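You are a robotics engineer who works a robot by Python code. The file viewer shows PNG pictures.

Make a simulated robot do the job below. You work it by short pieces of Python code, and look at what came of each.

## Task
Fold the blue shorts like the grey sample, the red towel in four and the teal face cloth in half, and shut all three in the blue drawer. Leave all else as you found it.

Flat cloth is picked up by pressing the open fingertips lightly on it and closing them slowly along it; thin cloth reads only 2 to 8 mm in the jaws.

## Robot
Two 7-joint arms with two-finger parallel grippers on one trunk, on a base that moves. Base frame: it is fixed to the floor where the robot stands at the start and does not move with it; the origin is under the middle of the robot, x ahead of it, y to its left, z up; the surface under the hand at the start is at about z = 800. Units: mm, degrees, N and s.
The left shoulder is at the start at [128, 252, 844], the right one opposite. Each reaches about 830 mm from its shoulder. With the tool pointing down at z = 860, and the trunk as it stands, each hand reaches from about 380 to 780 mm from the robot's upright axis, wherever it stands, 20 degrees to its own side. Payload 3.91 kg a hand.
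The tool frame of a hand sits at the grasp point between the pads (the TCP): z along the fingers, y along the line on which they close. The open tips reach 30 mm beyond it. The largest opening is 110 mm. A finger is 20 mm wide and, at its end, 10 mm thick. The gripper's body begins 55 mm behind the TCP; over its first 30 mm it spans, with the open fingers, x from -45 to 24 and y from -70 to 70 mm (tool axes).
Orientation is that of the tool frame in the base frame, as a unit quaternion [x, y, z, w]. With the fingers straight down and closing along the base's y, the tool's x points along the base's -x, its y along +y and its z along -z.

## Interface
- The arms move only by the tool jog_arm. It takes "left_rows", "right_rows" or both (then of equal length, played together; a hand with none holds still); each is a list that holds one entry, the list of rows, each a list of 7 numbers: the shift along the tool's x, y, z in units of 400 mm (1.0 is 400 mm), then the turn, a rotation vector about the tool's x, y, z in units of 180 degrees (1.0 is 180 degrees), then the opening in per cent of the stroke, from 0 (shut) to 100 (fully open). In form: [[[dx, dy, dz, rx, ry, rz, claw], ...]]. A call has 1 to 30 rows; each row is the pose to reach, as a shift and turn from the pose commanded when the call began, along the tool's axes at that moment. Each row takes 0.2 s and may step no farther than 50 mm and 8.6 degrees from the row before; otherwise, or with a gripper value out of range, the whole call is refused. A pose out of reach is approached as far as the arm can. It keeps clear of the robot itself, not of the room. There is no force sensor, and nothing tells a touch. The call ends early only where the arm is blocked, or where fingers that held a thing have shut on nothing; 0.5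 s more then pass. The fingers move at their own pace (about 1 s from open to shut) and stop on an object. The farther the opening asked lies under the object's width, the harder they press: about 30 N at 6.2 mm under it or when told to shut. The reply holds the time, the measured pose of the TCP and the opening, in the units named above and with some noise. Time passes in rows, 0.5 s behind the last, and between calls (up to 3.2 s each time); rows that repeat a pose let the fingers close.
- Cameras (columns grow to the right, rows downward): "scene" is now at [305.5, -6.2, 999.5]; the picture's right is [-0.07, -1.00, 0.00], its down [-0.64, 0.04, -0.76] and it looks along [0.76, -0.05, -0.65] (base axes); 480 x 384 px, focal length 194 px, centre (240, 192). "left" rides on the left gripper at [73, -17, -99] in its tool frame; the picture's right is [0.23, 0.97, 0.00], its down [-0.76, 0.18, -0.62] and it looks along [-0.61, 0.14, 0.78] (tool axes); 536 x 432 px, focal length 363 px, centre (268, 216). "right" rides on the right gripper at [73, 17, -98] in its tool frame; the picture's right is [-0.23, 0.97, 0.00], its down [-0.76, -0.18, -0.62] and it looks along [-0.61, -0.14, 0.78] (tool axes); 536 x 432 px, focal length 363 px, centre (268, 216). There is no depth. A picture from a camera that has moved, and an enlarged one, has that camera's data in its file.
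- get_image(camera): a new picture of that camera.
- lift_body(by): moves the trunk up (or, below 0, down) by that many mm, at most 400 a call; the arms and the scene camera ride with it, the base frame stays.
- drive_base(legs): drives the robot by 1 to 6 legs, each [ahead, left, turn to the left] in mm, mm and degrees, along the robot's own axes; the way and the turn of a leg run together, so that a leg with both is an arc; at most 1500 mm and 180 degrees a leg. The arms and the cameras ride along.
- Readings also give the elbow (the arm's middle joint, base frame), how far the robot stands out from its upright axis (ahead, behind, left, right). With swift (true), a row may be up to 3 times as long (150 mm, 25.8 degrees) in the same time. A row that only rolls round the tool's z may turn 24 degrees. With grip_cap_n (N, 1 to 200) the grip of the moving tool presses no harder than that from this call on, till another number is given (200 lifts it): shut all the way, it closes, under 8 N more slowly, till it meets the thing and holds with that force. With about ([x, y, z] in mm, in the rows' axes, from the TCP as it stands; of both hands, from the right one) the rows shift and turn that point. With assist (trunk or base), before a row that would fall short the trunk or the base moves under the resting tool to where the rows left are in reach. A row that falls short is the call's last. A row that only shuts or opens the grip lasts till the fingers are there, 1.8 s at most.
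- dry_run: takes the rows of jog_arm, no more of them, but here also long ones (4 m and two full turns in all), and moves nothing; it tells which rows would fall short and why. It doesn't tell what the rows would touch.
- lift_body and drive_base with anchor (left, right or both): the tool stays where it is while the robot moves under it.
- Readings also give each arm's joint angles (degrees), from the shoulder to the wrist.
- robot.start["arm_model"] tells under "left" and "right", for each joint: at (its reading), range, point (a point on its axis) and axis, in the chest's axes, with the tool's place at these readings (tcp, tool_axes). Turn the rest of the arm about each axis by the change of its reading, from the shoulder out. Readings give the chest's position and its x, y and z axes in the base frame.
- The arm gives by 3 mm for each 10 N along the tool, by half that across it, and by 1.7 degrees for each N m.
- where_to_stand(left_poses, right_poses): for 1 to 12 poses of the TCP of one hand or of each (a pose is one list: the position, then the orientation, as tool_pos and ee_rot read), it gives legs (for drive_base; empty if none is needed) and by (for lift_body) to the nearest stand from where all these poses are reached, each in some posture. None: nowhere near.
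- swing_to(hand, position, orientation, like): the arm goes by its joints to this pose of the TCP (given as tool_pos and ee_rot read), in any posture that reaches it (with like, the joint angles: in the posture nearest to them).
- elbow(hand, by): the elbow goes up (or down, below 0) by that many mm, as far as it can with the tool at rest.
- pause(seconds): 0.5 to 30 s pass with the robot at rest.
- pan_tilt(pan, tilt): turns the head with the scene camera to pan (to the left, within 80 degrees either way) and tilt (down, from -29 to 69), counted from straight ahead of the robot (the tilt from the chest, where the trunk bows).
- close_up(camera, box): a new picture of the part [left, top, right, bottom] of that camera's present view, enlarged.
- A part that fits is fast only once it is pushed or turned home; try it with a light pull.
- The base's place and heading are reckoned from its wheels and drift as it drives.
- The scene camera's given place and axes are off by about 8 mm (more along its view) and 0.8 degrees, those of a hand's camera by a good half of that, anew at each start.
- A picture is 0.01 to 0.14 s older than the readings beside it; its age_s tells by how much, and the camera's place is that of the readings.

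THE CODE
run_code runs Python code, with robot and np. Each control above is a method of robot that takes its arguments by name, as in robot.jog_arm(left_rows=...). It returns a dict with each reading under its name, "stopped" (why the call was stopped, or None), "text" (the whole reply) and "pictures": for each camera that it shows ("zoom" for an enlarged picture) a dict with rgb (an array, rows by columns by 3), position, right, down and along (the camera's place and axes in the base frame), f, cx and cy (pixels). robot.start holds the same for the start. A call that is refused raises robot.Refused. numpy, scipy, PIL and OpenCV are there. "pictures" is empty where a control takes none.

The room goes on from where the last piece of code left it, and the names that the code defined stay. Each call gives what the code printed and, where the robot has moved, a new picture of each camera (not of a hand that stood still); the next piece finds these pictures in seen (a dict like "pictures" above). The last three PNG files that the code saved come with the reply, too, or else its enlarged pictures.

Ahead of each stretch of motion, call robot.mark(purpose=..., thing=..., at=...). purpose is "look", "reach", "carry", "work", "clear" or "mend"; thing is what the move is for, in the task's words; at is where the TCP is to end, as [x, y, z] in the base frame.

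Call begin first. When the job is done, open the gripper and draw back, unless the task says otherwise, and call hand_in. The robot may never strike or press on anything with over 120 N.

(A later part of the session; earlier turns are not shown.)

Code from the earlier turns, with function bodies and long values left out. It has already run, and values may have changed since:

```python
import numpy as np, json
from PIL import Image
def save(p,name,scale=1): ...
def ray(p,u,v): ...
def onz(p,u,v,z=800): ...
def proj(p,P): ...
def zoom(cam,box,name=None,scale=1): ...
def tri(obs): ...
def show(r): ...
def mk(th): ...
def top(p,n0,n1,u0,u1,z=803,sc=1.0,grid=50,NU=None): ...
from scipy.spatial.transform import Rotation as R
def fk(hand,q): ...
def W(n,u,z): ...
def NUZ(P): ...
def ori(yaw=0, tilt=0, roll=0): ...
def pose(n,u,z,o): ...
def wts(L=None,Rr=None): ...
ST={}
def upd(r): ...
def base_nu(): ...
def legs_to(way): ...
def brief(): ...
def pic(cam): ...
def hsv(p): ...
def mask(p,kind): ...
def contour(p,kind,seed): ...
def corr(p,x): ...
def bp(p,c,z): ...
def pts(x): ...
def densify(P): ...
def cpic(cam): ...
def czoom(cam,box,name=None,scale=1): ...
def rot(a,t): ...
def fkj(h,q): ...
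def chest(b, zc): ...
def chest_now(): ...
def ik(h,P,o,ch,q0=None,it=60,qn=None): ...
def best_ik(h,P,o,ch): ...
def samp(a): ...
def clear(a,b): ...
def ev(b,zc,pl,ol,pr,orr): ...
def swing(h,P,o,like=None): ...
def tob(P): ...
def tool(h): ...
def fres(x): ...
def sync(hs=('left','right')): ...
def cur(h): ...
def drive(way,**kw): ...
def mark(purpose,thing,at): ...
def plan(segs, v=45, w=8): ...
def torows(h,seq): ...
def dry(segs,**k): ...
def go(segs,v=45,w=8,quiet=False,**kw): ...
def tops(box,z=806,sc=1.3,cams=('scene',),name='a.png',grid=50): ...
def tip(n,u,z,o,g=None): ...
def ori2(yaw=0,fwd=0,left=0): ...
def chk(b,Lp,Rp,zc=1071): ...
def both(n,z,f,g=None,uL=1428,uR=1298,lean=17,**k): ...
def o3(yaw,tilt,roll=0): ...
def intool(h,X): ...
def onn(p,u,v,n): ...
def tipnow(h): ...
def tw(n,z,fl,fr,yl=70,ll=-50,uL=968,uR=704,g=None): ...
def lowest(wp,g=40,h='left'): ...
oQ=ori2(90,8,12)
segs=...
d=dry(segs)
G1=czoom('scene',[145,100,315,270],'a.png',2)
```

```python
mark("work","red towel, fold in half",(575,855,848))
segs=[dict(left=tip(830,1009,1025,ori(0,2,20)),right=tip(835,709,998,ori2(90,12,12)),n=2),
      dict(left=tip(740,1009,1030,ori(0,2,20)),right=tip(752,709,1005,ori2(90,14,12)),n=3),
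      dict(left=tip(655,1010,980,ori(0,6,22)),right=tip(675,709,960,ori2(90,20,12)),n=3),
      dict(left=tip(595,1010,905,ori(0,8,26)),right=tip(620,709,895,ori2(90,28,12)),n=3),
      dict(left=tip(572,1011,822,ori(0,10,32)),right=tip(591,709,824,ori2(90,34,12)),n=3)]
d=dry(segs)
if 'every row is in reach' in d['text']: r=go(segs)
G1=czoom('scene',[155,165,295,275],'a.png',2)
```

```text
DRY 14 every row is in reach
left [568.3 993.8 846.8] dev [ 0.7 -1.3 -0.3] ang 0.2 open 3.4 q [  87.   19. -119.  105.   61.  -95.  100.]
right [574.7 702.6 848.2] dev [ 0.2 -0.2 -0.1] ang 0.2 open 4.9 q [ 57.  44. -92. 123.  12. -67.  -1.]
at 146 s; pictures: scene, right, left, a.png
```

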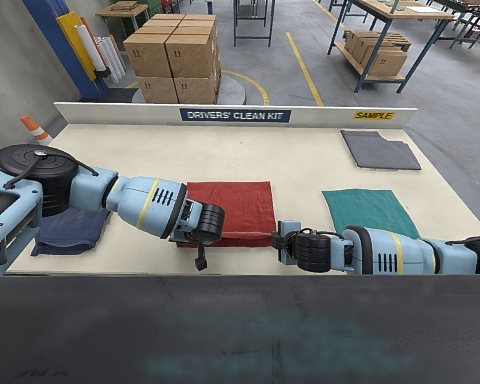

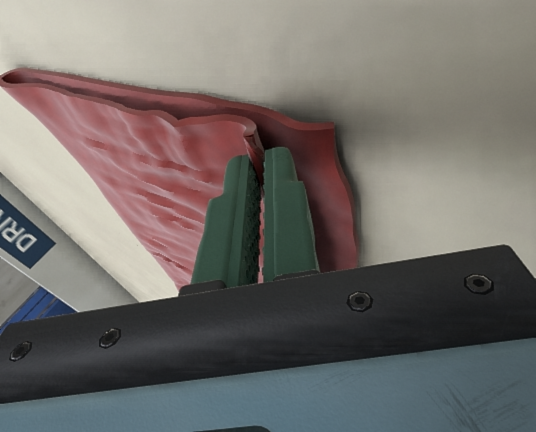

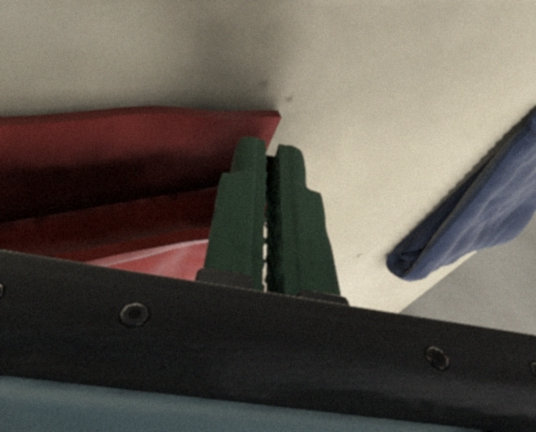

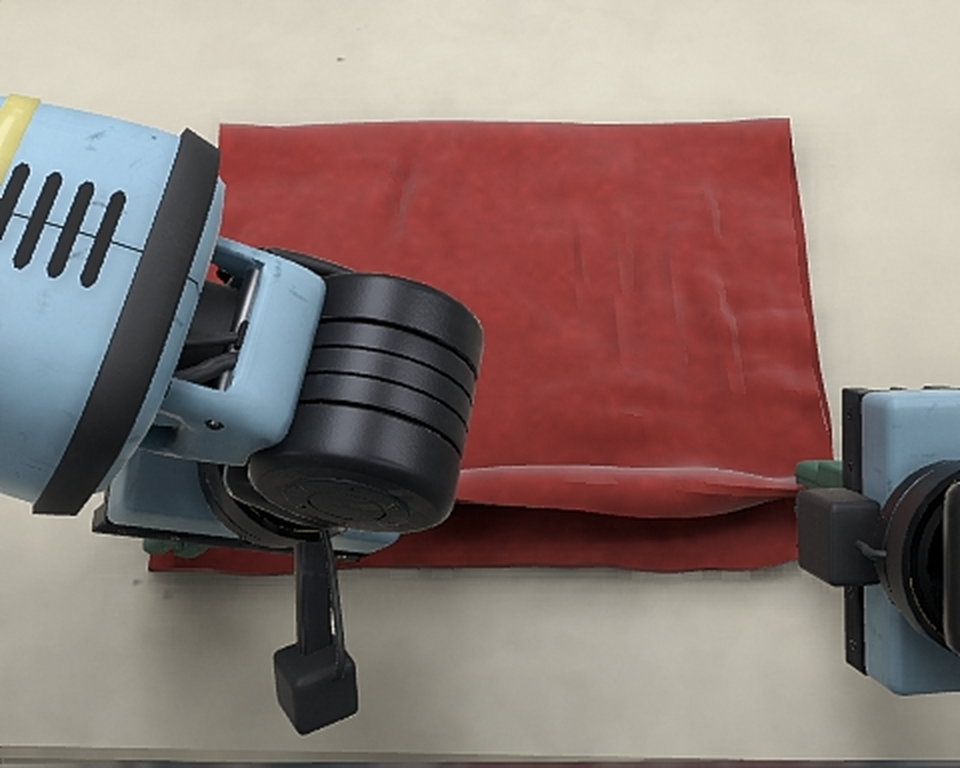

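```python
mark("clear","red towel",(560,855,930))
segs=[dict(left=tip(568,1013,820,ori(0,10,34)),right=tip(580,709,818,ori2(90,-6,12)),n=3),
      dict(left=tip(566,1015,820,ori(0,10,34),20),right=tip(576,709,818,ori2(90,-6,12),36),n=3),
      dict(left=tip(535,1020,826,ori(0,8,28),24),right=tip(572,700,840,ori2(90,-3,12),44),n=2),
      dict(left=tip(560,1070,900,ori(0,5,0),44),right=tip(590,670,900,ori2(70,0,8),50),n=4)]
d=dry(segs)
if 'every row is in reach' in d['text']: r=go(segs)
G1=czoom('scene',[160,165,300,275],'a.png',2)
tops((450,1000,550,1150),name='c.png',z=808,sc=1.5)
```

```text
DRY 14 every row is in reach
left [ 557.3 1070.   928.5] dev [-0.1 -0.  -1.4] ang 0.3 open 44.1 q [  97.   56. -112.  127.   68.  -70.   76.]
right [590.6 667.1 928.9] dev [ 0.6  1.2 -0.8] ang 0.3 open 50.2 q [ 75.  45. -83. 116.  72. -80.  -0.]
at 150 s; pictures: scene, right, left, a.png, c.png
```

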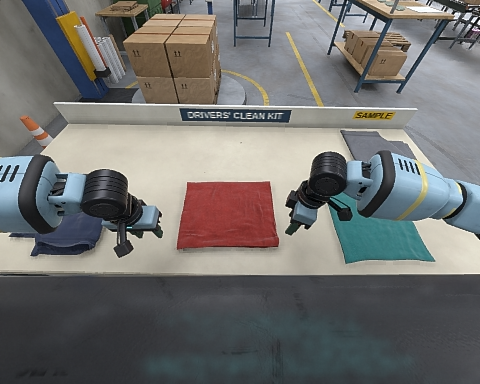

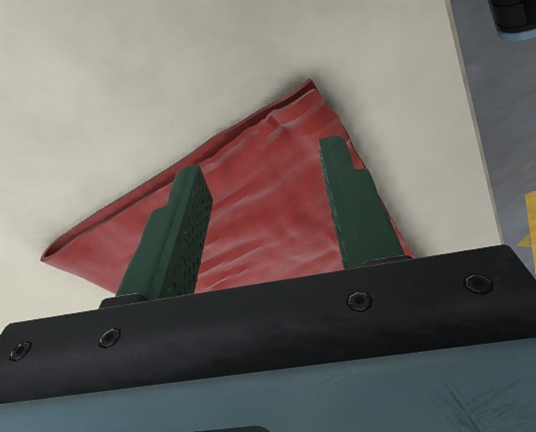

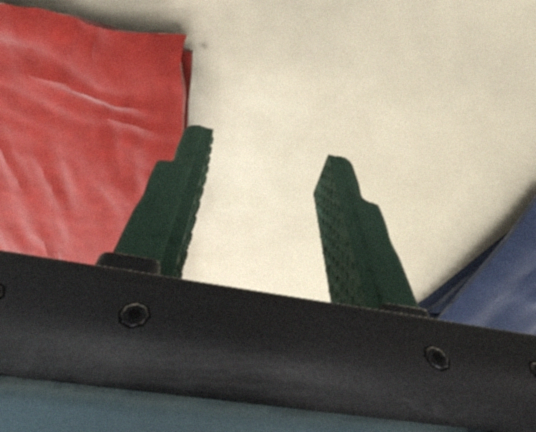

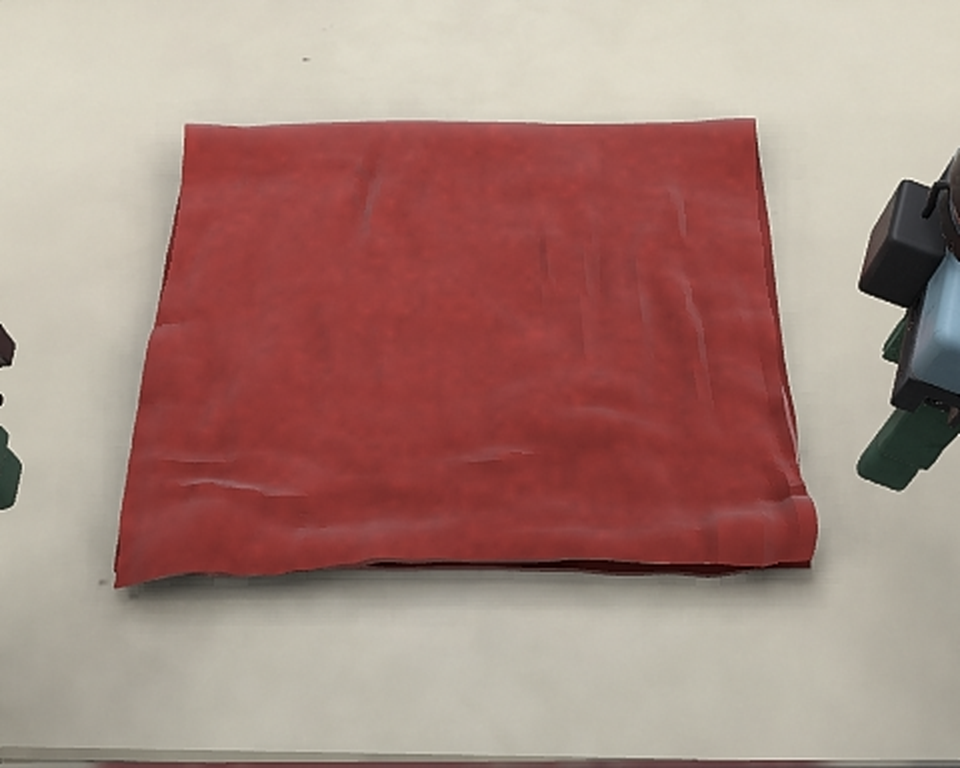

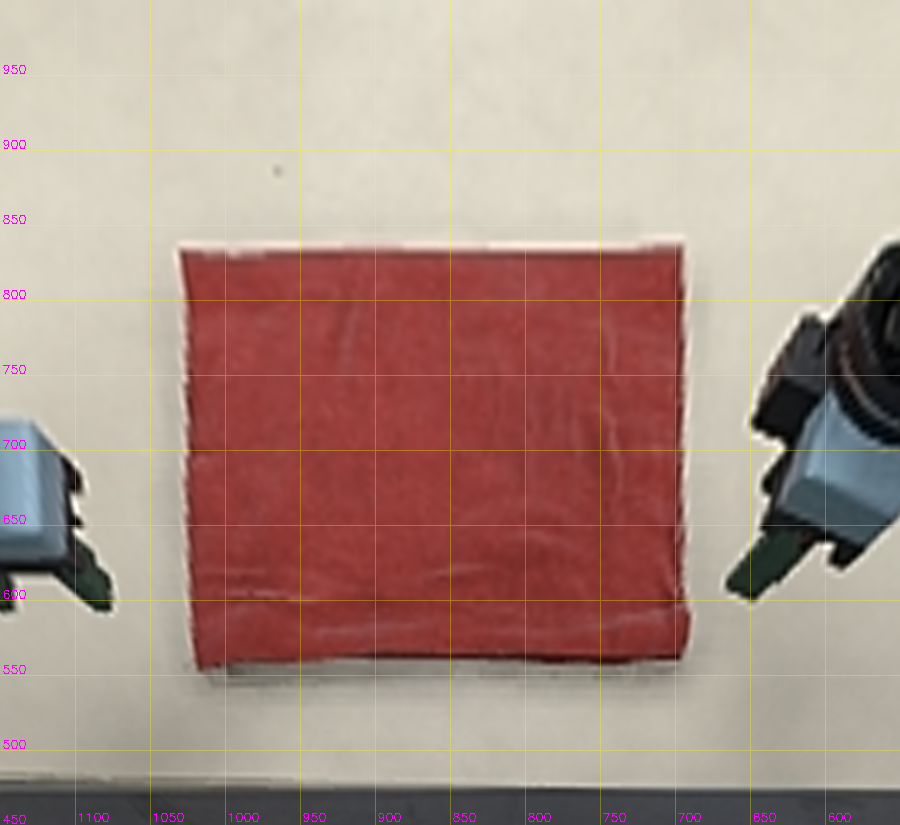

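```python
TR=np.array([[857.8,113,44.2],[1071.2,59.6,32.4],[1244.7,0.5,12.3],[1251,-4,10.7]])
def ev2(b,zc,Lp,Rp):
    ch=chest(b,zc)
    a=ik('left',W(*Lp[0]),Lp[1],ch,[105,25,-85,85,70,-80,70],it=30);c=ik('right',W(*Rp[0]),Rp[1],ch,[105,25,-85,85,70,-80,70],it=30)
    return a,c
res=[]
for zc in(1110,1180,1251):
 for n0 in(260,310):
  for ps in(-25,-12,0,12,25):
   for u0 in(780,820,860,900,940):
    for near in('left','right'):
      if (near=='left' and ps<0) or (near=='right' and ps>0): continue
      sc=[];ok=True
      for u_,z_,ro in((995,803,0),(860,925,12),(738,828,30)):
        Np=tip(592,u_,z_,ori(0,0,ro));Fp=tip(802,u_,z_,ori(0,0,ro))
        a,c=ev2((n0,u0,ps),zc,*((Np,Fp) if near=='left' else (Fp,Np)))
        if max(a['err'],c['err'])>2: ok=False;break
        sc.append((clear(a,c),min(a['mg'],c['mg'])))
      if ok: sc=np.array(sc);res.append((round(sc[:,0].min()),round(sc[:,1].min()),zc,n0,u0,ps,near))
for x_ in sorted(res,key=lambda t:-(min(t[0],170)+2*t[1]))[:20]: print(x_)
```

```text
(137, 3, 1110, 310, 940, -25, 'right')
(137, 2, 1110, 260, 940, -25, 'right')
(137, 1, 1110, 310, 860, -12, 'right')
(137, 0, 1110, 260, 860, -12, 'right')
(137, 0, 1180, 310, 860, -12, 'right')
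at 150 s; pictures: none, as the robot has not moved
```

```python
def search(states,zcs=(1110,1180,1251),ns=(230,290),pss=(-20,-10,0,10,20),us=(700,780,860,940,1020),topk=8,nears=('left','right')):
  res=[]
  for zc in zcs:
   for n0 in ns:
    for ps in pss:
     for u0 in us:
      for near in nears:
        sc=[];ok=True
        for Np,Fp in states:
          a,c=ev2((n0,u0,ps),zc,*((Np,Fp) if near=='left' else (Fp,Np)))
          if max(a['err'],c['err'])>2: ok=False;break
          sc.append((clear(a,c),min(a['mg'],c['mg'])))
        if ok: sc=np.array(sc);res.append((round(sc[:,0].min()),round(sc[:,1].min()),zc,n0,u0,ps,near))
  return res
st1=[(tip(592,995,803,ori(0,5,0)),tip(802,995,803,ori(0,0,0)))]
st2=[(tip(592,740,828,ori(0,5,28)),tip(802,740,828,ori(0,0,28)))]
print(NUZ(ori(0,0,28).apply([0,0,1])))
for st in(st1,st2):
    res=search(st,zcs=(1130,1251),us=(620,700,780,860,940,1020,1100))
    for x_ in sorted(res,key=lambda t:-(min(t[0],170)+2*t[1]))[:12]: print(x_)
    print()
```

```text
[ 0.          0.46947156 -0.88294759]
(148, 33, 1251, 290, 1100, -20, 'right')
(148, 31, 1130, 230, 1100, -20, 'right')
(148, 31, 1130, 230, 1020, -10, 'right')
(148, 31, 1130, 230, 1020, 0, 'left')
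(148, 31, 1130, 230, 860, 20, 'left')
(148, 31, 1251, 290, 1020, -10, 'right')
(148, 30, 1130, 230, 940, 10, 'left')
(148, 29, 1251, 290, 940, 10, 'left')
(148, 29, 1251, 290, 860, 20, 'left')
(148, 29, 1251, 290, 940, 20, 'left')
(148, 28, 1251, 230, 1100, -20, 'right')
(148, 28, 1251, 290, 940, 0, 'right')

(147, 23, 1130, 290, 700, -10, 'left')
(147, 23, 1251, 230, 620, -10, 'right')
(145, 23, 1130, 290, 780, -20, 'left')
(147, 22, 1130, 290, 620, 10, 'left')
(147, 22, 1251, 290, 620, -10, 'right')
(147, 21, 1130, 230, 620, 0, 'left')
(147, 21, 1130, 230, 620, 10, 'left')
(147, 21, 1251, 230, 700, -20, 'right')
(147, 21, 1251, 290, 700, -20, 'right')
(147, 21, 1251, 290, 620, 0, 'right')
(147, 20, 1130, 230, 700, 0, 'left')
(147, 20, 1251, 230, 620, 10, 'left')
at 150 s; pictures: none, as the robot has not moved
```

```python
res=[]
for n0 in(280,320):
 for ps in(-20,-10,0,10,20):
  for u0 in(860,900,940,980):
   for near in('left','right'):
    sc=[];ok=True
    for du,Np,Fp in((0,tip(592,1000,803,ori(0,5,0)),tip(802,1000,803,ori(0,5,0))),(-170,tip(592,740,828,ori(0,0,20)),tip(802,740,828,ori(0,5,20)))):
        a,c=ev2((n0,u0+du,ps),1251,*((Np,Fp) if near=='left' else (Fp,Np)))
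        if max(a['err'],c['err'])>2: ok=False;break
        sc.append((clear(a,c),min(a['mg'],c['mg'])))
    if ok: sc=np.array(sc);res.append((round(sc[:,0].min()),round(sc[:,1].min()),n0,u0,ps,near))
for x_ in sorted(res,key=lambda t:-(min(t[0],170)+2*t[1]))[:12]: print(x_)
```

```text
(127, 19, 320, 980, -20, 'right')
(127, 19, 320, 940, -10, 'right')
(127, 18, 280, 940, -10, 'right')
(127, 18, 320, 900, 0, 'right')
(127, 17, 280, 980, -20, 'right')
(127, 17, 320, 860, 10, 'left')
(127, 16, 320, 980, -10, 'right')
(127, 16, 320, 940, 0, 'left')
(127, 15, 280, 900, 10, 'left')
(127, 15, 320, 900, 10, 'left')
(127, 14, 320, 860, 20, 'left')
(127, 13, 280, 860, 0, 'right')
at 150 s; pictures: none, as the robot has not moved
```

```python
mark("reach","red towel, left corners",(700,1003,875))
r=drive([(282,940,-10)]);brief()
oN,oFa=ori(0,6,-6),ori(0,0,-6)
segs=[dict(left=tip(780,1060,880,ori(0,0,-3),52),right=tip(600,870,885,ori(25,4,0),52)),dict(left=tip(804,1004,848,oFa,52),right=tip(592,1000,848,oN,52))]
d=dry(segs)
if 'every row is in reach' in d['text'] and not r['stopped']: r=go(segs)
tops((530,870,930,1070),name='c.png',z=807,sc=2.6,cams=('left','right','scene'),grid=20)
```

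```text
t 152.5 base [279.6 940.2  -9.5] out [440.0, 280.0, 590.0, 530.0] chest [ 278.  940. 1251.] bow 10.6 travel [-500.0, 14.0]
  left [ 662.3 1121.4  928.6] open 44.1 q [97.3, 56.4, -112.4, 127.3, 67.6, -69.9, 76.1] elb [ 587. 1408. 1224.]
  right [628.2 718.5 929.1] open 50.2 q [75.0, 44.7, -82.9, 115.7, 72.0, -80.2, -0.3] elb [ 449.  438. 1140.]
DRY 9 every row is in reach
left [ 804.9 1005.7  878.7] dev [ 0.9 -1.5  0.9] ang 0.2 open 51.7 q [  89.   30. -104.   82.   85.  -64.   63.]
right [ 589.3 1002.7  877.7] dev [ 0.4 -0.4  0. ] ang 0.1 open 50.2 q [  64.   -8.  -89.   90.   47. -101.   85.]
at 155 s; pictures: scene, right, left, c.png
```

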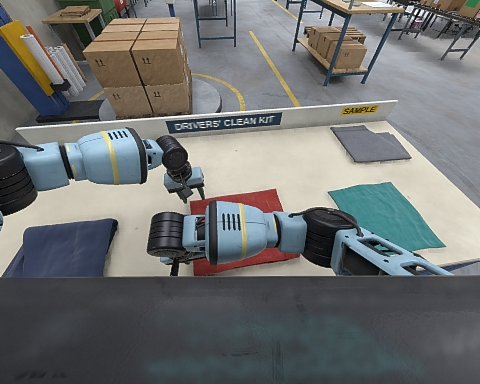

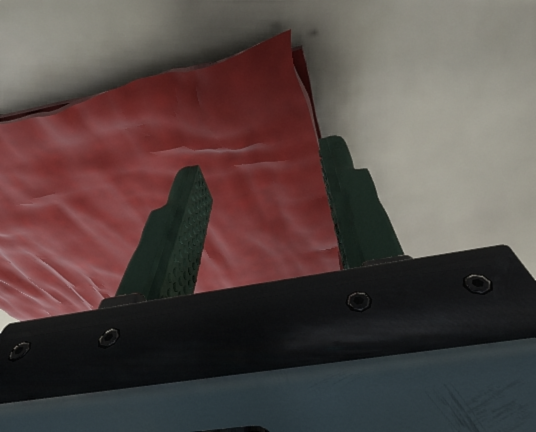

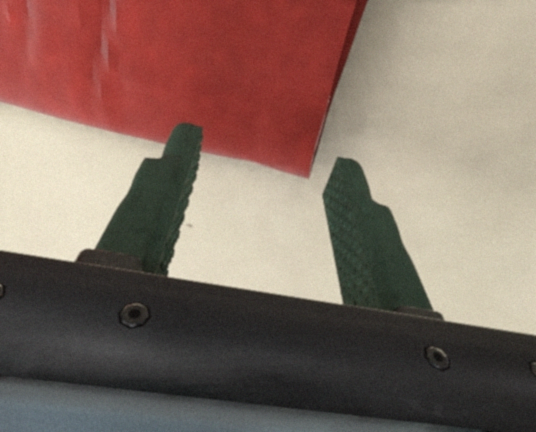

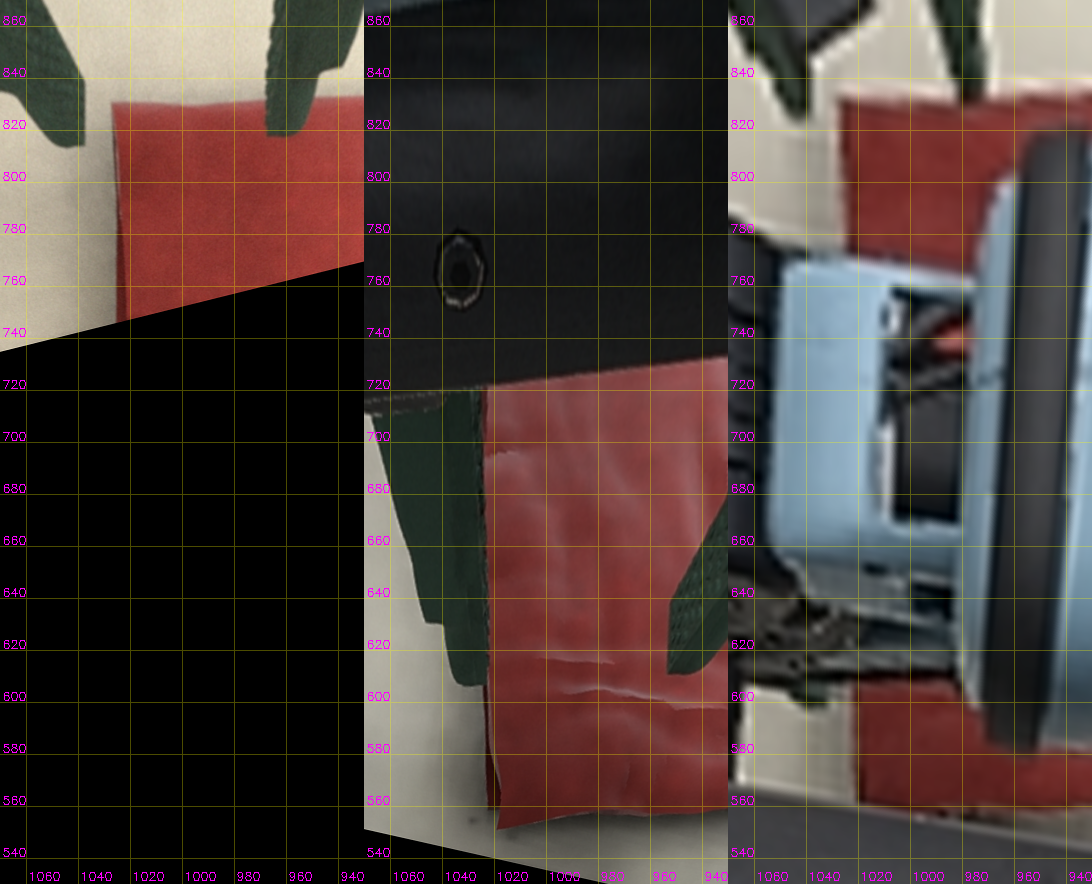

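```python
mark("work","red towel, pinch both layers at the left corners",(696,982,830))
r=go([dict(left=tip(803,1003,815,oFa),right=tip(590,1002,815,oN),n=1),dict(left=tip(803,1003,801.5,oFa),right=tip(590,1002,801.5,oN),n=2)])
dl=(NUZ(ST['left_tool_pos'])-cur('left'))[2];dr=(NUZ(ST['right_tool_pos'])-cur('right'))[2]
zl=801.5+dl-3.5-1.5;zr_=801.5+dr-3.5-1.5;print(zl,zr_)
r=go([dict(left=tip(803,1000,zl+1.2,oFa,46),right=tip(590,999,zr_+1.2,oN,46),n=1),dict(left=tip(803,980,zl,oFa,0),right=tip(590,979,zr_,oN,0),n=9),dict(left=(None,None,0),right=(None,None,0),n=2)])
```

```text
left [ 803.8 1005.1  833.7] dev [ 0.8 -1.1  2.4] ang 0.2 open 51.7 q [  85.   27. -106.   76.   84.  -60.   61.]
right [ 587.6 1004.6  832.9] dev [ 0.8 -0.5  1.7] ang 0.1 open 50.2 q [ 60.  -8. -92.  85.  43. -96.  84.]
798.8643431389519 798.2277859889929
left [802.7 981.1 836.5] dev [-0.3 -2.1  7.8] ang 0.5 open 8.7 q [  85.   24. -105.   74.   84.  -60.   63.]
right [586.7 984.4 833.9] dev [-0.1  2.3  6. ] ang 0.6 open 11.4 q [ 61.  -4. -92.  89.  44. -96.  84.]
at 159 s; pictures: scene, right, left
```

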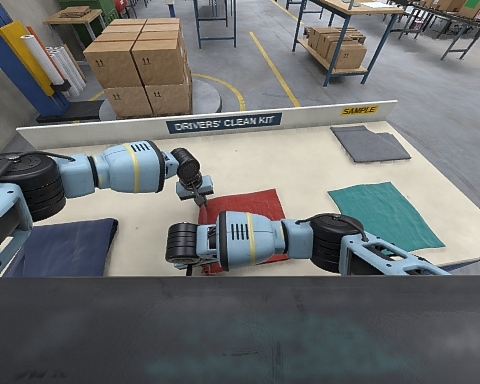

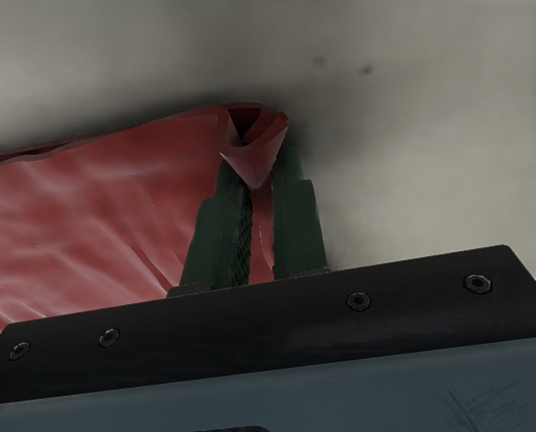

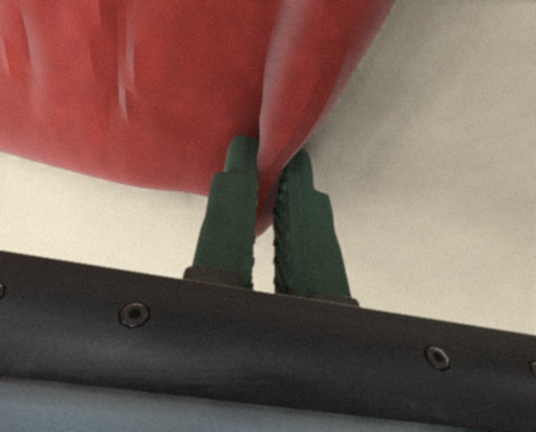

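```python
def side(u,z,ro,g=None,**k): return dict(left=tip(803,u+1,z,ori(0,0,ro),g),right=tip(590,u,z,ori(0,5,ro),g),**k)
mark("work","red towel, fold in four",(696,735,855))
r=go([side(975,830,-4,n=2),side(962,858,0,n=1),side(942,878,4,n=2)])
b=base_nu();r=drive([(b[0],b[1]-166,b[2])]);brief()
segs=[side(757,858,13,n=2),side(744,831,22,n=2)]
d=dry(segs)
if 'every row is in reach' in d['text'] and not r['stopped']: r=go(segs)
tops((500,900,620,950),name='c.png',z=807,sc=1.5,cams=('left','right','scene'),grid=20)
```

```text
left [803.8 940.2 908.7] dev [ 0.8 -0.7  0.8] ang 0.2 open 8.0 q [  93.   15. -105.   73.   86.  -75.   69.]
right [588.1 938.2 907.5] dev [ 0.7 -1.7 -0.3] ang 0.3 open 8.7 q [ 64.   8. -83. 108.  50. -97.  84.]
t 164.0 base [277.4 772.4  -9.7] out [570.0, 280.0, 380.0, 330.0] chest [ 276.  774. 1251.] bow 10.6 travel [-500.0, 14.0]
  left [801.4 772.7 908.1] open 8.0 q [92.9, 15.0, -105.2, 72.7, 86.3, -75.0, 69.3] elb [ 668. 1021. 1196.]
  right [586.3 772.5 907. ] open 8.7 q [63.5, 8.2, -82.7, 108.4, 50.2, -97.3, 83.6] elb [ 514.  459. 1050.]
DRY 4 every row is in reach
left [803.7 734.2 859.5] dev [0.7 0.4 0.7] ang 0.2 open 8.0 q [  86.   -8. -111.   39.   84.  -86.   62.]
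right [587.4 732.7 859.3] dev [-0.2 -0.   0.6] ang 0.5 open 8.4 q [ 54.  24. -79. 112.  50. -74.  70.]
at 165 s; pictures: scene, right, left, c.png
```

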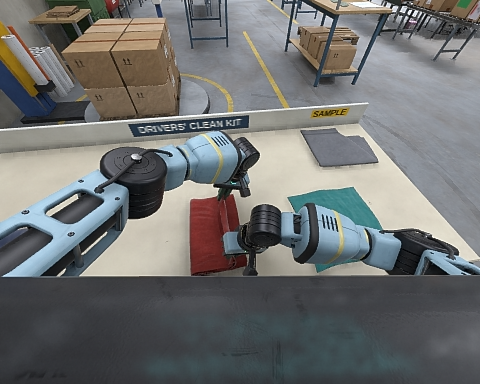

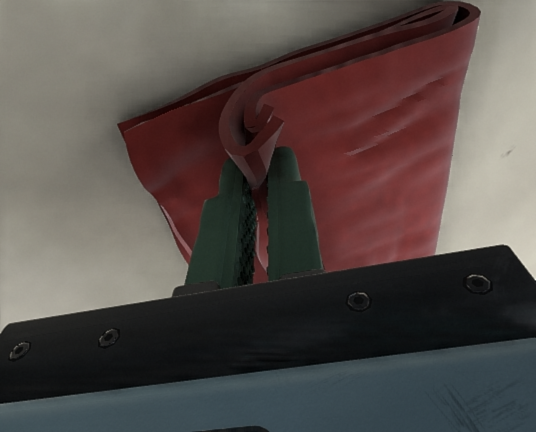

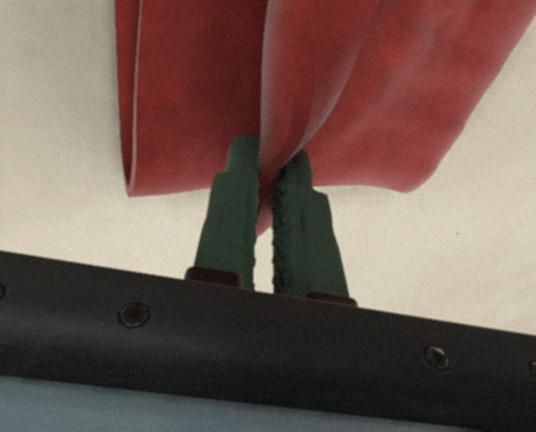

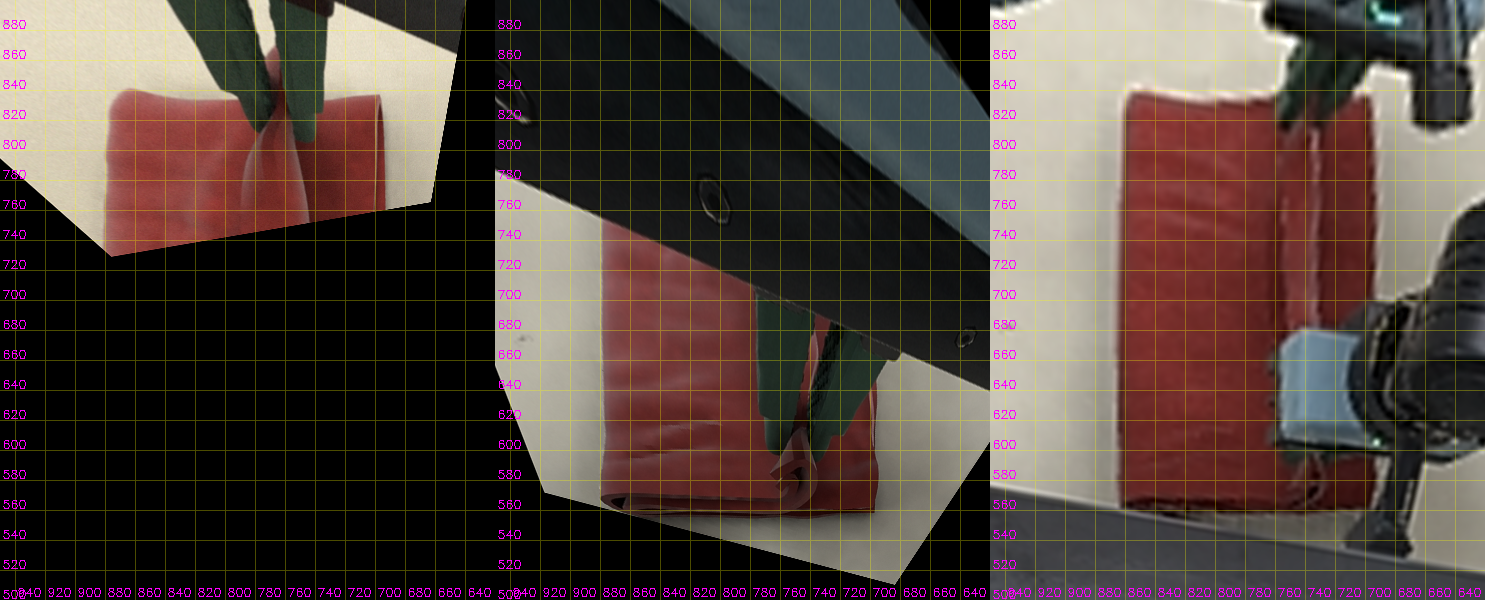

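```python
mark("clear","red towel",(696,660,930))
segs=[side(740,830,28,n=1),side(738,831,28,34,n=3),side(708,832,20,40,n=2),side(680,842,10,44,n=2),
      dict(left=tip(790,690,915,ori(0,0,0),44),right=tip(590,640,915,ori(0,5,0),44),n=2)]
d=dry(segs)
if 'every row is in reach' in d['text']: r=go(segs)
tops((500,900,620,950),name='c.png',z=812,sc=1.5,cams=('left','right','scene'),grid=20)
G1=czoom('scene',[170,185,280,285],'a.png',2)
```

```text
DRY 10 left hand would fall short: row 5 (row 5: the arm would meet the robot's body; short by 14.0 mm and 3.0 degrees; another posture of the arm reaches the last pose; with assist the robot looks for a place from which the rows are in reach)
at 165 s; pictures: scene, c.png, a.png
```

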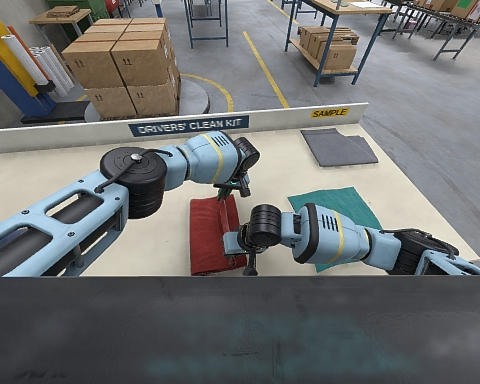

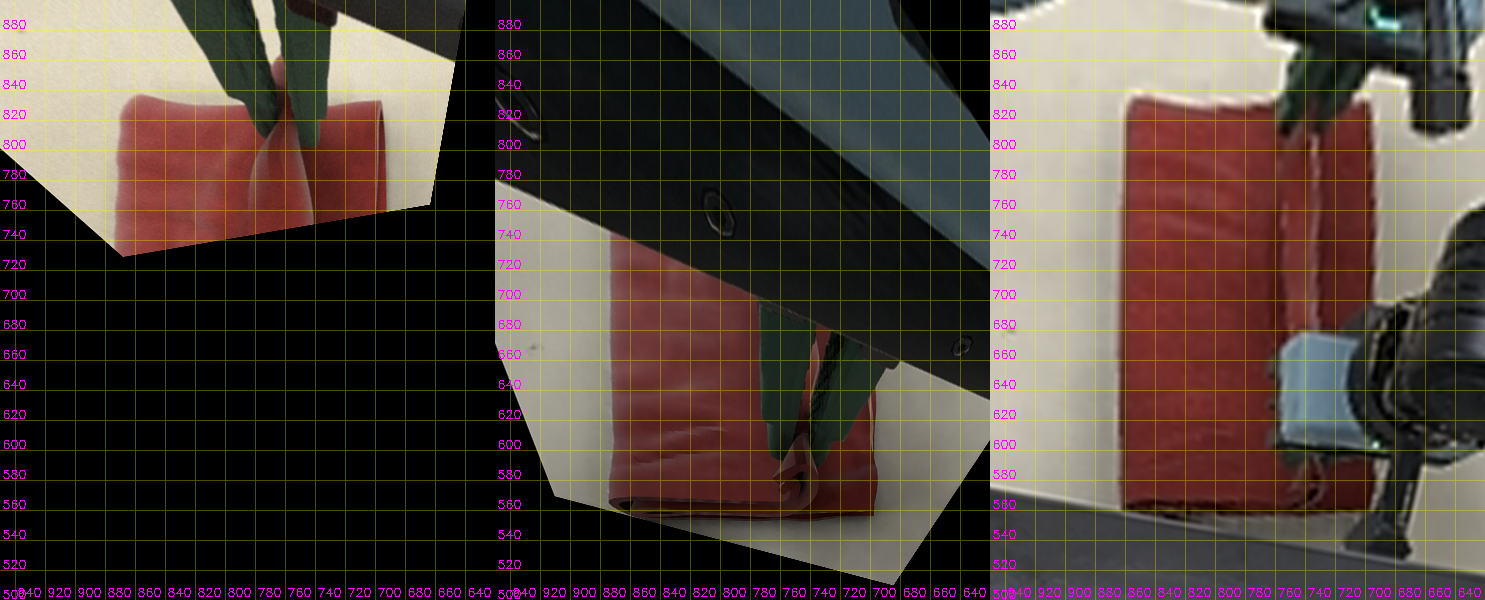

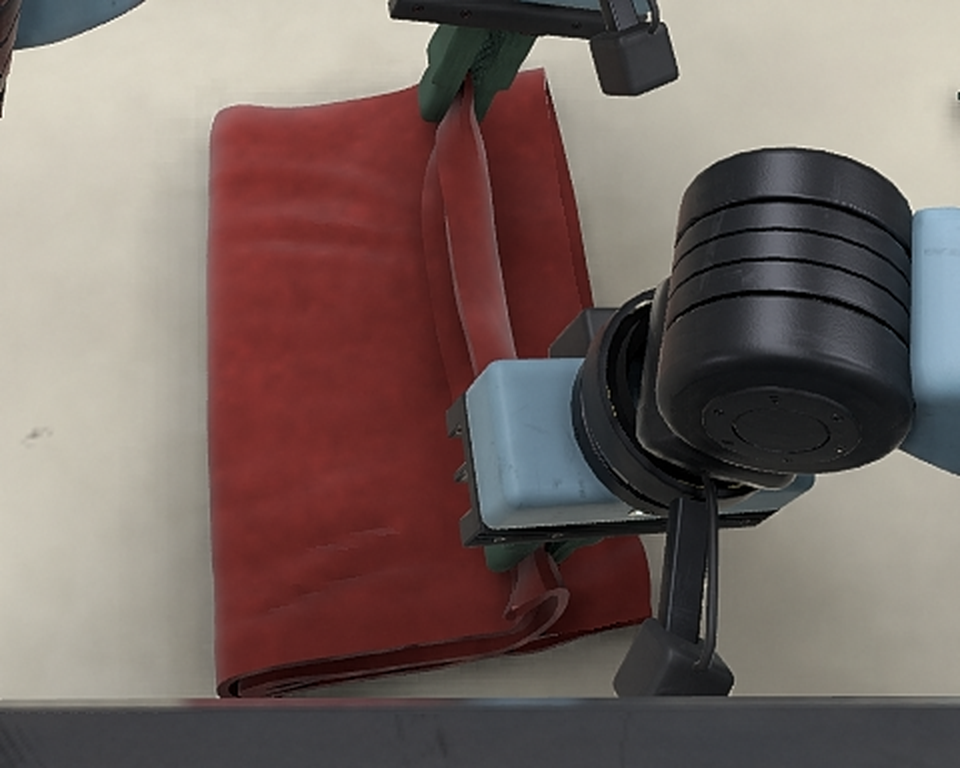

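```python
mark("clear","red towel",(696,655,858))
segs=[side(741,831,24,n=1),side(740,832,24,32,n=3)]
d=dry(segs)
if 'every row is in reach' in d['text']:
    r=go(segs)
    b=base_nu();r=drive([(b[0],b[1]-80,b[2])]);brief()
tops((500,900,620,950),name='c.png',z=812,sc=1.5,cams=('left','right','scene'),grid=20)
G1=czoom('scene',[145,190,255,290],'a.png',2)
```

```text
DRY 4 every row is in reach
left [803.1 729.1 860.8] dev [0.1 0.3 1.4] ang 0.2 open 31.9 q [  85.  -12. -112.   34.   84.  -88.   60.]
right [587.8 728.3 860.4] dev [0.1 0.5 1.1] ang 0.4 open 31.9 q [ 54.  26. -78. 113.  51. -72.  69.]
t 177.6 base [279.9 698.2  -9.9] out [590.0, 280.0, 320.0, 430.0] chest [ 276.  697. 1251.] bow 10.6 travel [-500.0, 14.0]
  left [803.6 651.2 860.5] open 31.9 q [84.8, -11.7, -111.5, 33.6, 83.7, -87.7, 59.7] elb [ 623.  795. 1150.]
  right [587.7 650.2 860.5] open 31.9 q [53.6, 25.7, -77.9, 112.6, 50.9, -71.5, 69.0] elb [ 446.  290. 1023.]
at 178 s; pictures: scene, right, left, c.png, a.png
```

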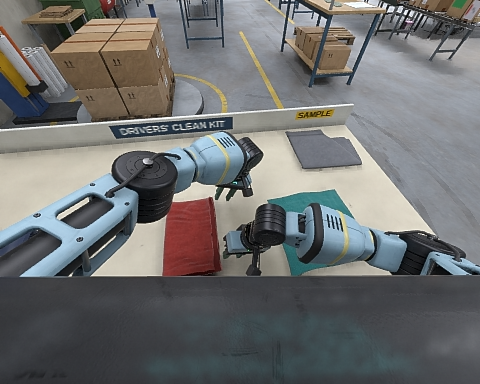

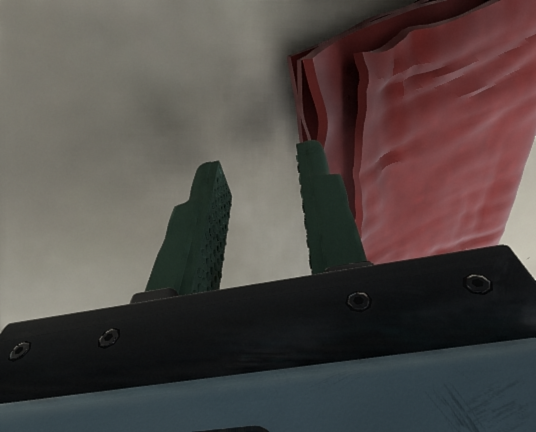

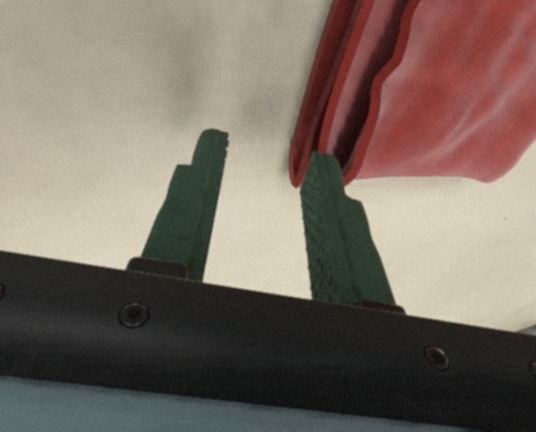

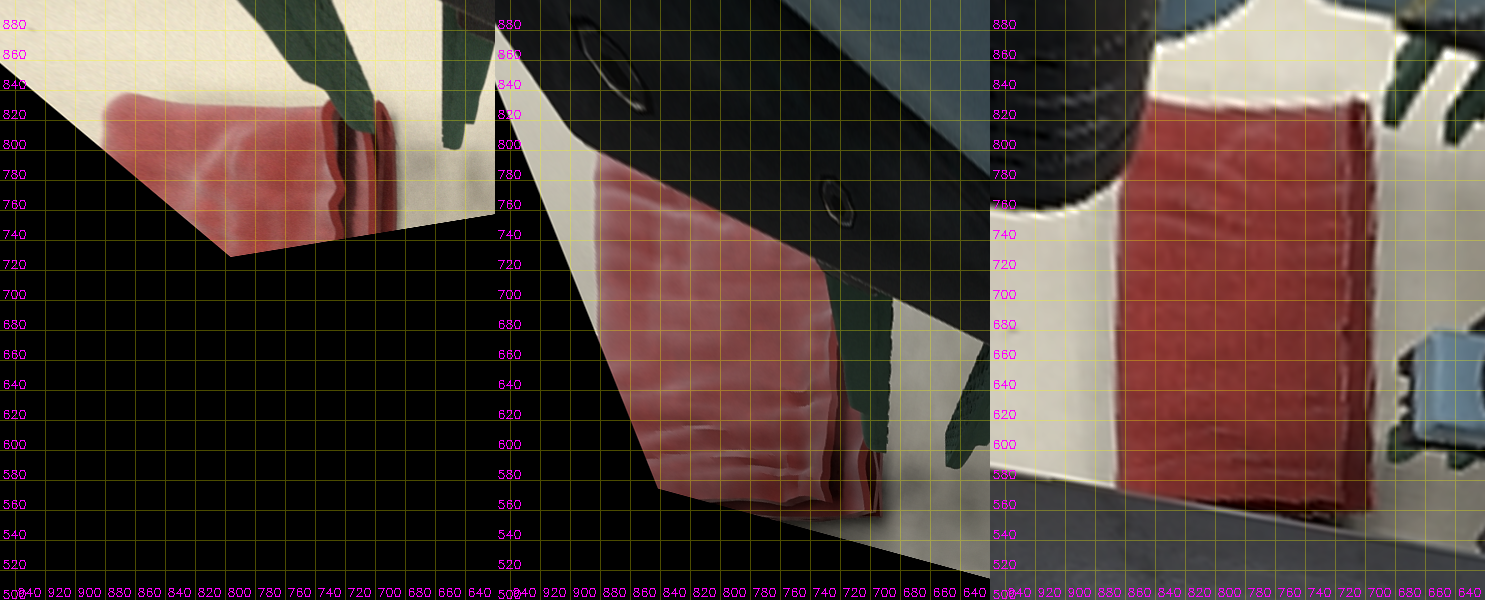

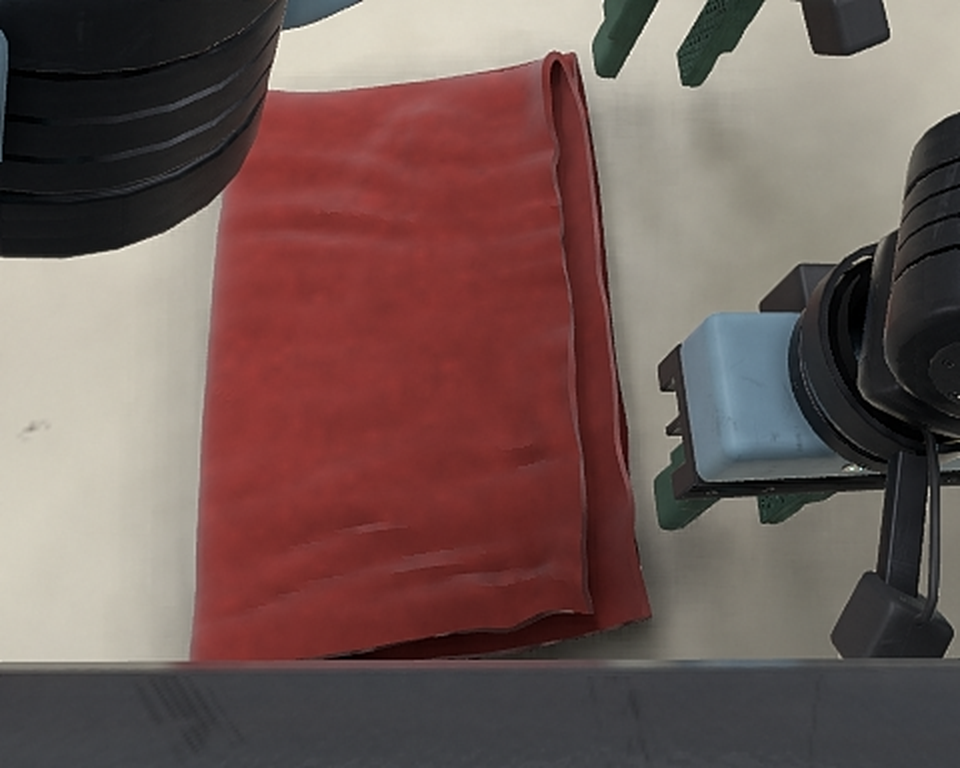

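```python
def rb(x,y,z,o,g=None):
    b=base_nu();a=np.radians(b[2]);Rz=R.from_euler('z',b[2],degrees=True)
    return tip(b[0]+x*np.cos(a)-y*np.sin(a),b[1]+x*np.sin(a)+y*np.cos(a),z,Rz*o,g)
mark("reach","teal face cloth",(640,378,1080))
segs=[dict(left=rb(530,70,900,ori2(-15,0,5),40),right=rb(350,-50,900,ori2(25,5,15),40),n=2),dict(left=rb(500,190,1050,ori2(-90,8,-10),44),right=rb(500,-190,1050,ori2(90,8,10),44))]
d=dry(segs)
if 'every row is in reach' in d['text']:
    r=go(segs)
    r=drive([(130,378,0)]);brief()
    TE=czoom('scene',[150,130,330,274],'a.png',2)
    Image.fromarray(top(cpic('scene'),400,950,0,950,z=804,sc=1.3)).save('b.png')
```

```text
DRY 14 every row is in reach
left [ 801.7  803.1 1079.4] dev [-0.2 -2.1  0.1] ang 0.2 open 42.9 q [107.  45. -96. 101.  94. -75. -35.]
right [ 734.6  418.2 1079.2] dev [-0.2 -2.5 -0.1] ang 0.4 open 42.9 q [ 89.  43. -71. 101.  82. -89. -35.]
t 184.5 base [133.3 378.4  -0.2] out [540.0, 280.0, 540.0, 530.0] chest [ 127.  380. 1251.] bow 10.6 travel [-500.0, 14.0]
  left [ 626.7  576.8 1079.6] open 42.9 q [107.3, 45.0, -96.1, 100.8, 93.6, -75.1, -35.1] elb [ 402.  846. 1275.]
  right [ 626.1  186.  1078.8] open 42.9 q [88.5, 43.1, -70.9, 101.0, 82.3, -89.2, -34.9] elb [ 404.  -79. 1203.]
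at 185 s; pictures: scene, right, left, a.png, b.png
```

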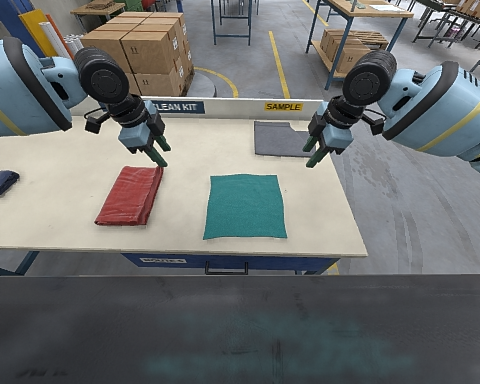

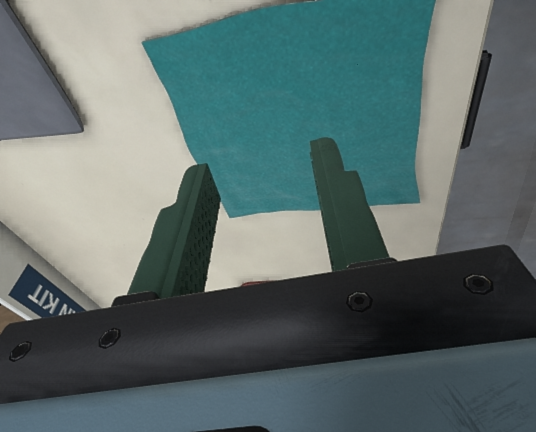

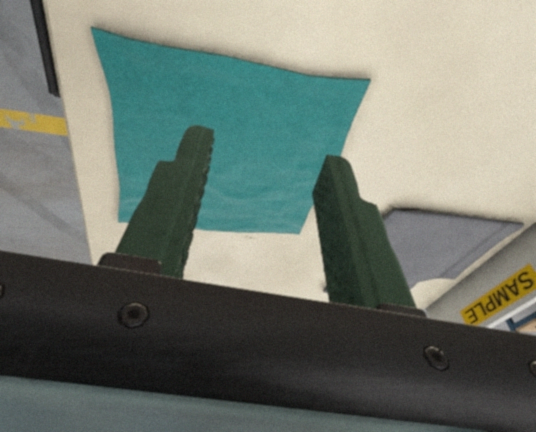

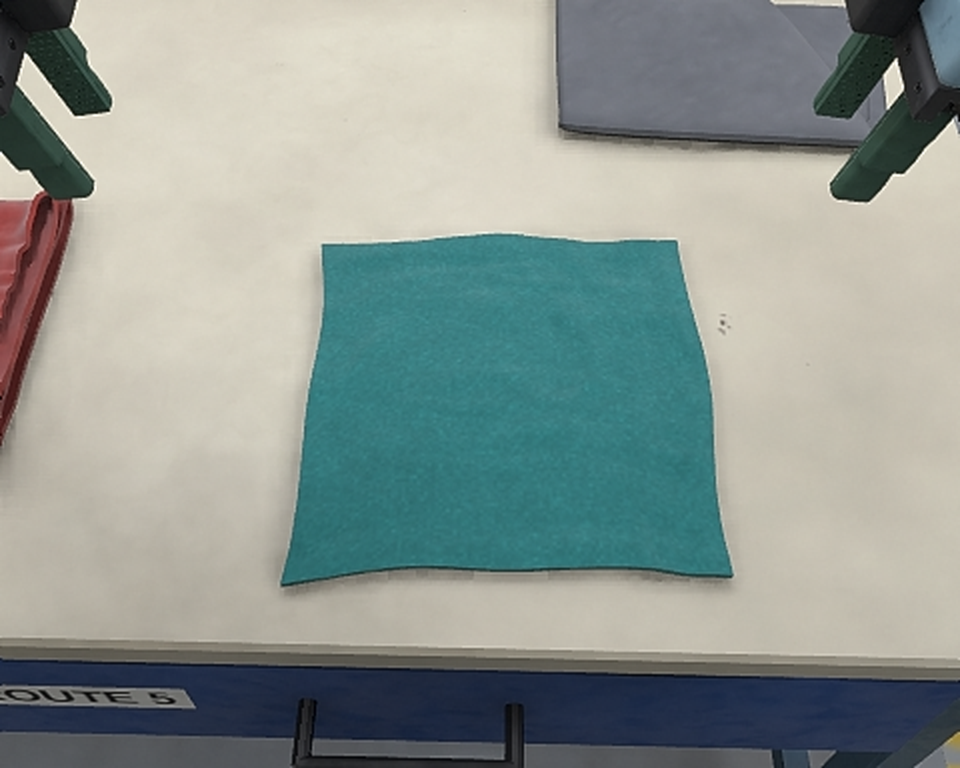

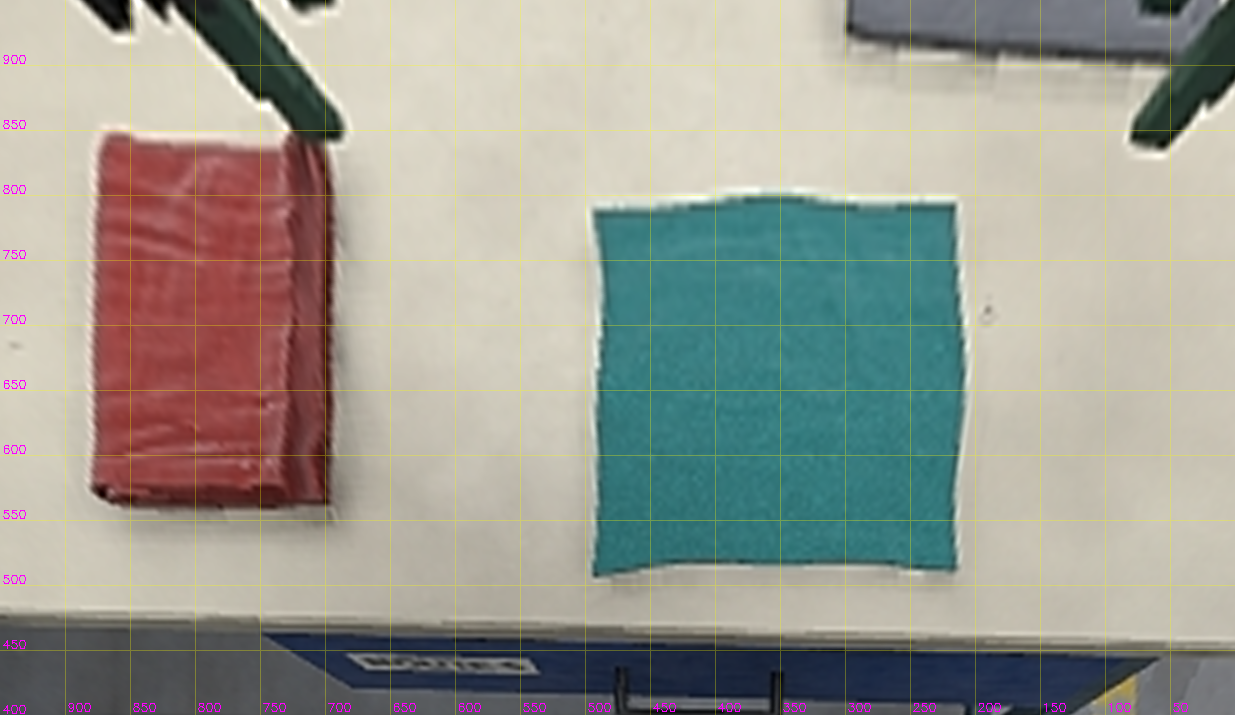

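```python
pl=cpic('left');pr=cpic('right')
print([NUZ(onz(pl,*q_,803)).round() for q_ in((371,80),(92,27),(300,234),(119,222))],[NUZ(onz(pr,*q_,803)).round() for q_ in((142,42),(229,218),(420,203))])
mark("reach","teal face cloth, far corners",(776,353,875))
r=upd(robot.lift_body(by=-160));sync();brief()
def tl(n,z,f,g=None,uL=471,uR=235,lean=12,**k): return dict(left=tip(n,uL,z,ori2(-90,f,-lean),g),right=tip(n+3,uR,z,ori2(90,f,lean),g),**k)
segs=[tl(773,846,-4,38)]
d=dry(segs)
if 'every row is in reach' in d['text']: r=go(segs)
tops((720,840,180,530),name='c.png',z=803,sc=2,cams=('left','right'),grid=20)
```

```text
[array([785., 495., 803.]), array([505., 498., 803.]), array([787., 221., 803.]), array([507., 218., 803.])] [array([790., 215., 803.]), array([786., 495., 803.]), array([503., 496., 803.])]
t 187.0 base [133.1 378.1  -0.2] out [540.0, 310.0, 550.0, 530.0] chest [ 188.  379. 1087.] bow 31.3 travel [-340.0, 174.0]
  left [626.  576.3 920.6] open 42.9 q [98.5, 45.5, -55.9, 114.7, 79.8, -99.6, -28.4] elb [444. 852. 995.]
  right [625.3 185.  920. ] open 42.9 q [92.2, 41.6, -47.7, 115.0, 75.4, -105.2, -29.1] elb [445. -77. 966.]
DRY 5 every row is in reach
left [775.1 476.9 874.7] dev [ 0.1 -0.4 -0.6] ang 0.4 open 36.9 q [107.  13. -62.  56.  76. -97. -50.]
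right [778.  228.3 873.7] dev [-0.  -0.5 -1.6] ang 0.2 open 36.9 q [ 105.   18.  -58.   58.   74. -100.  -55.]
at 189 s; pictures: scene, right, left, c.png
```

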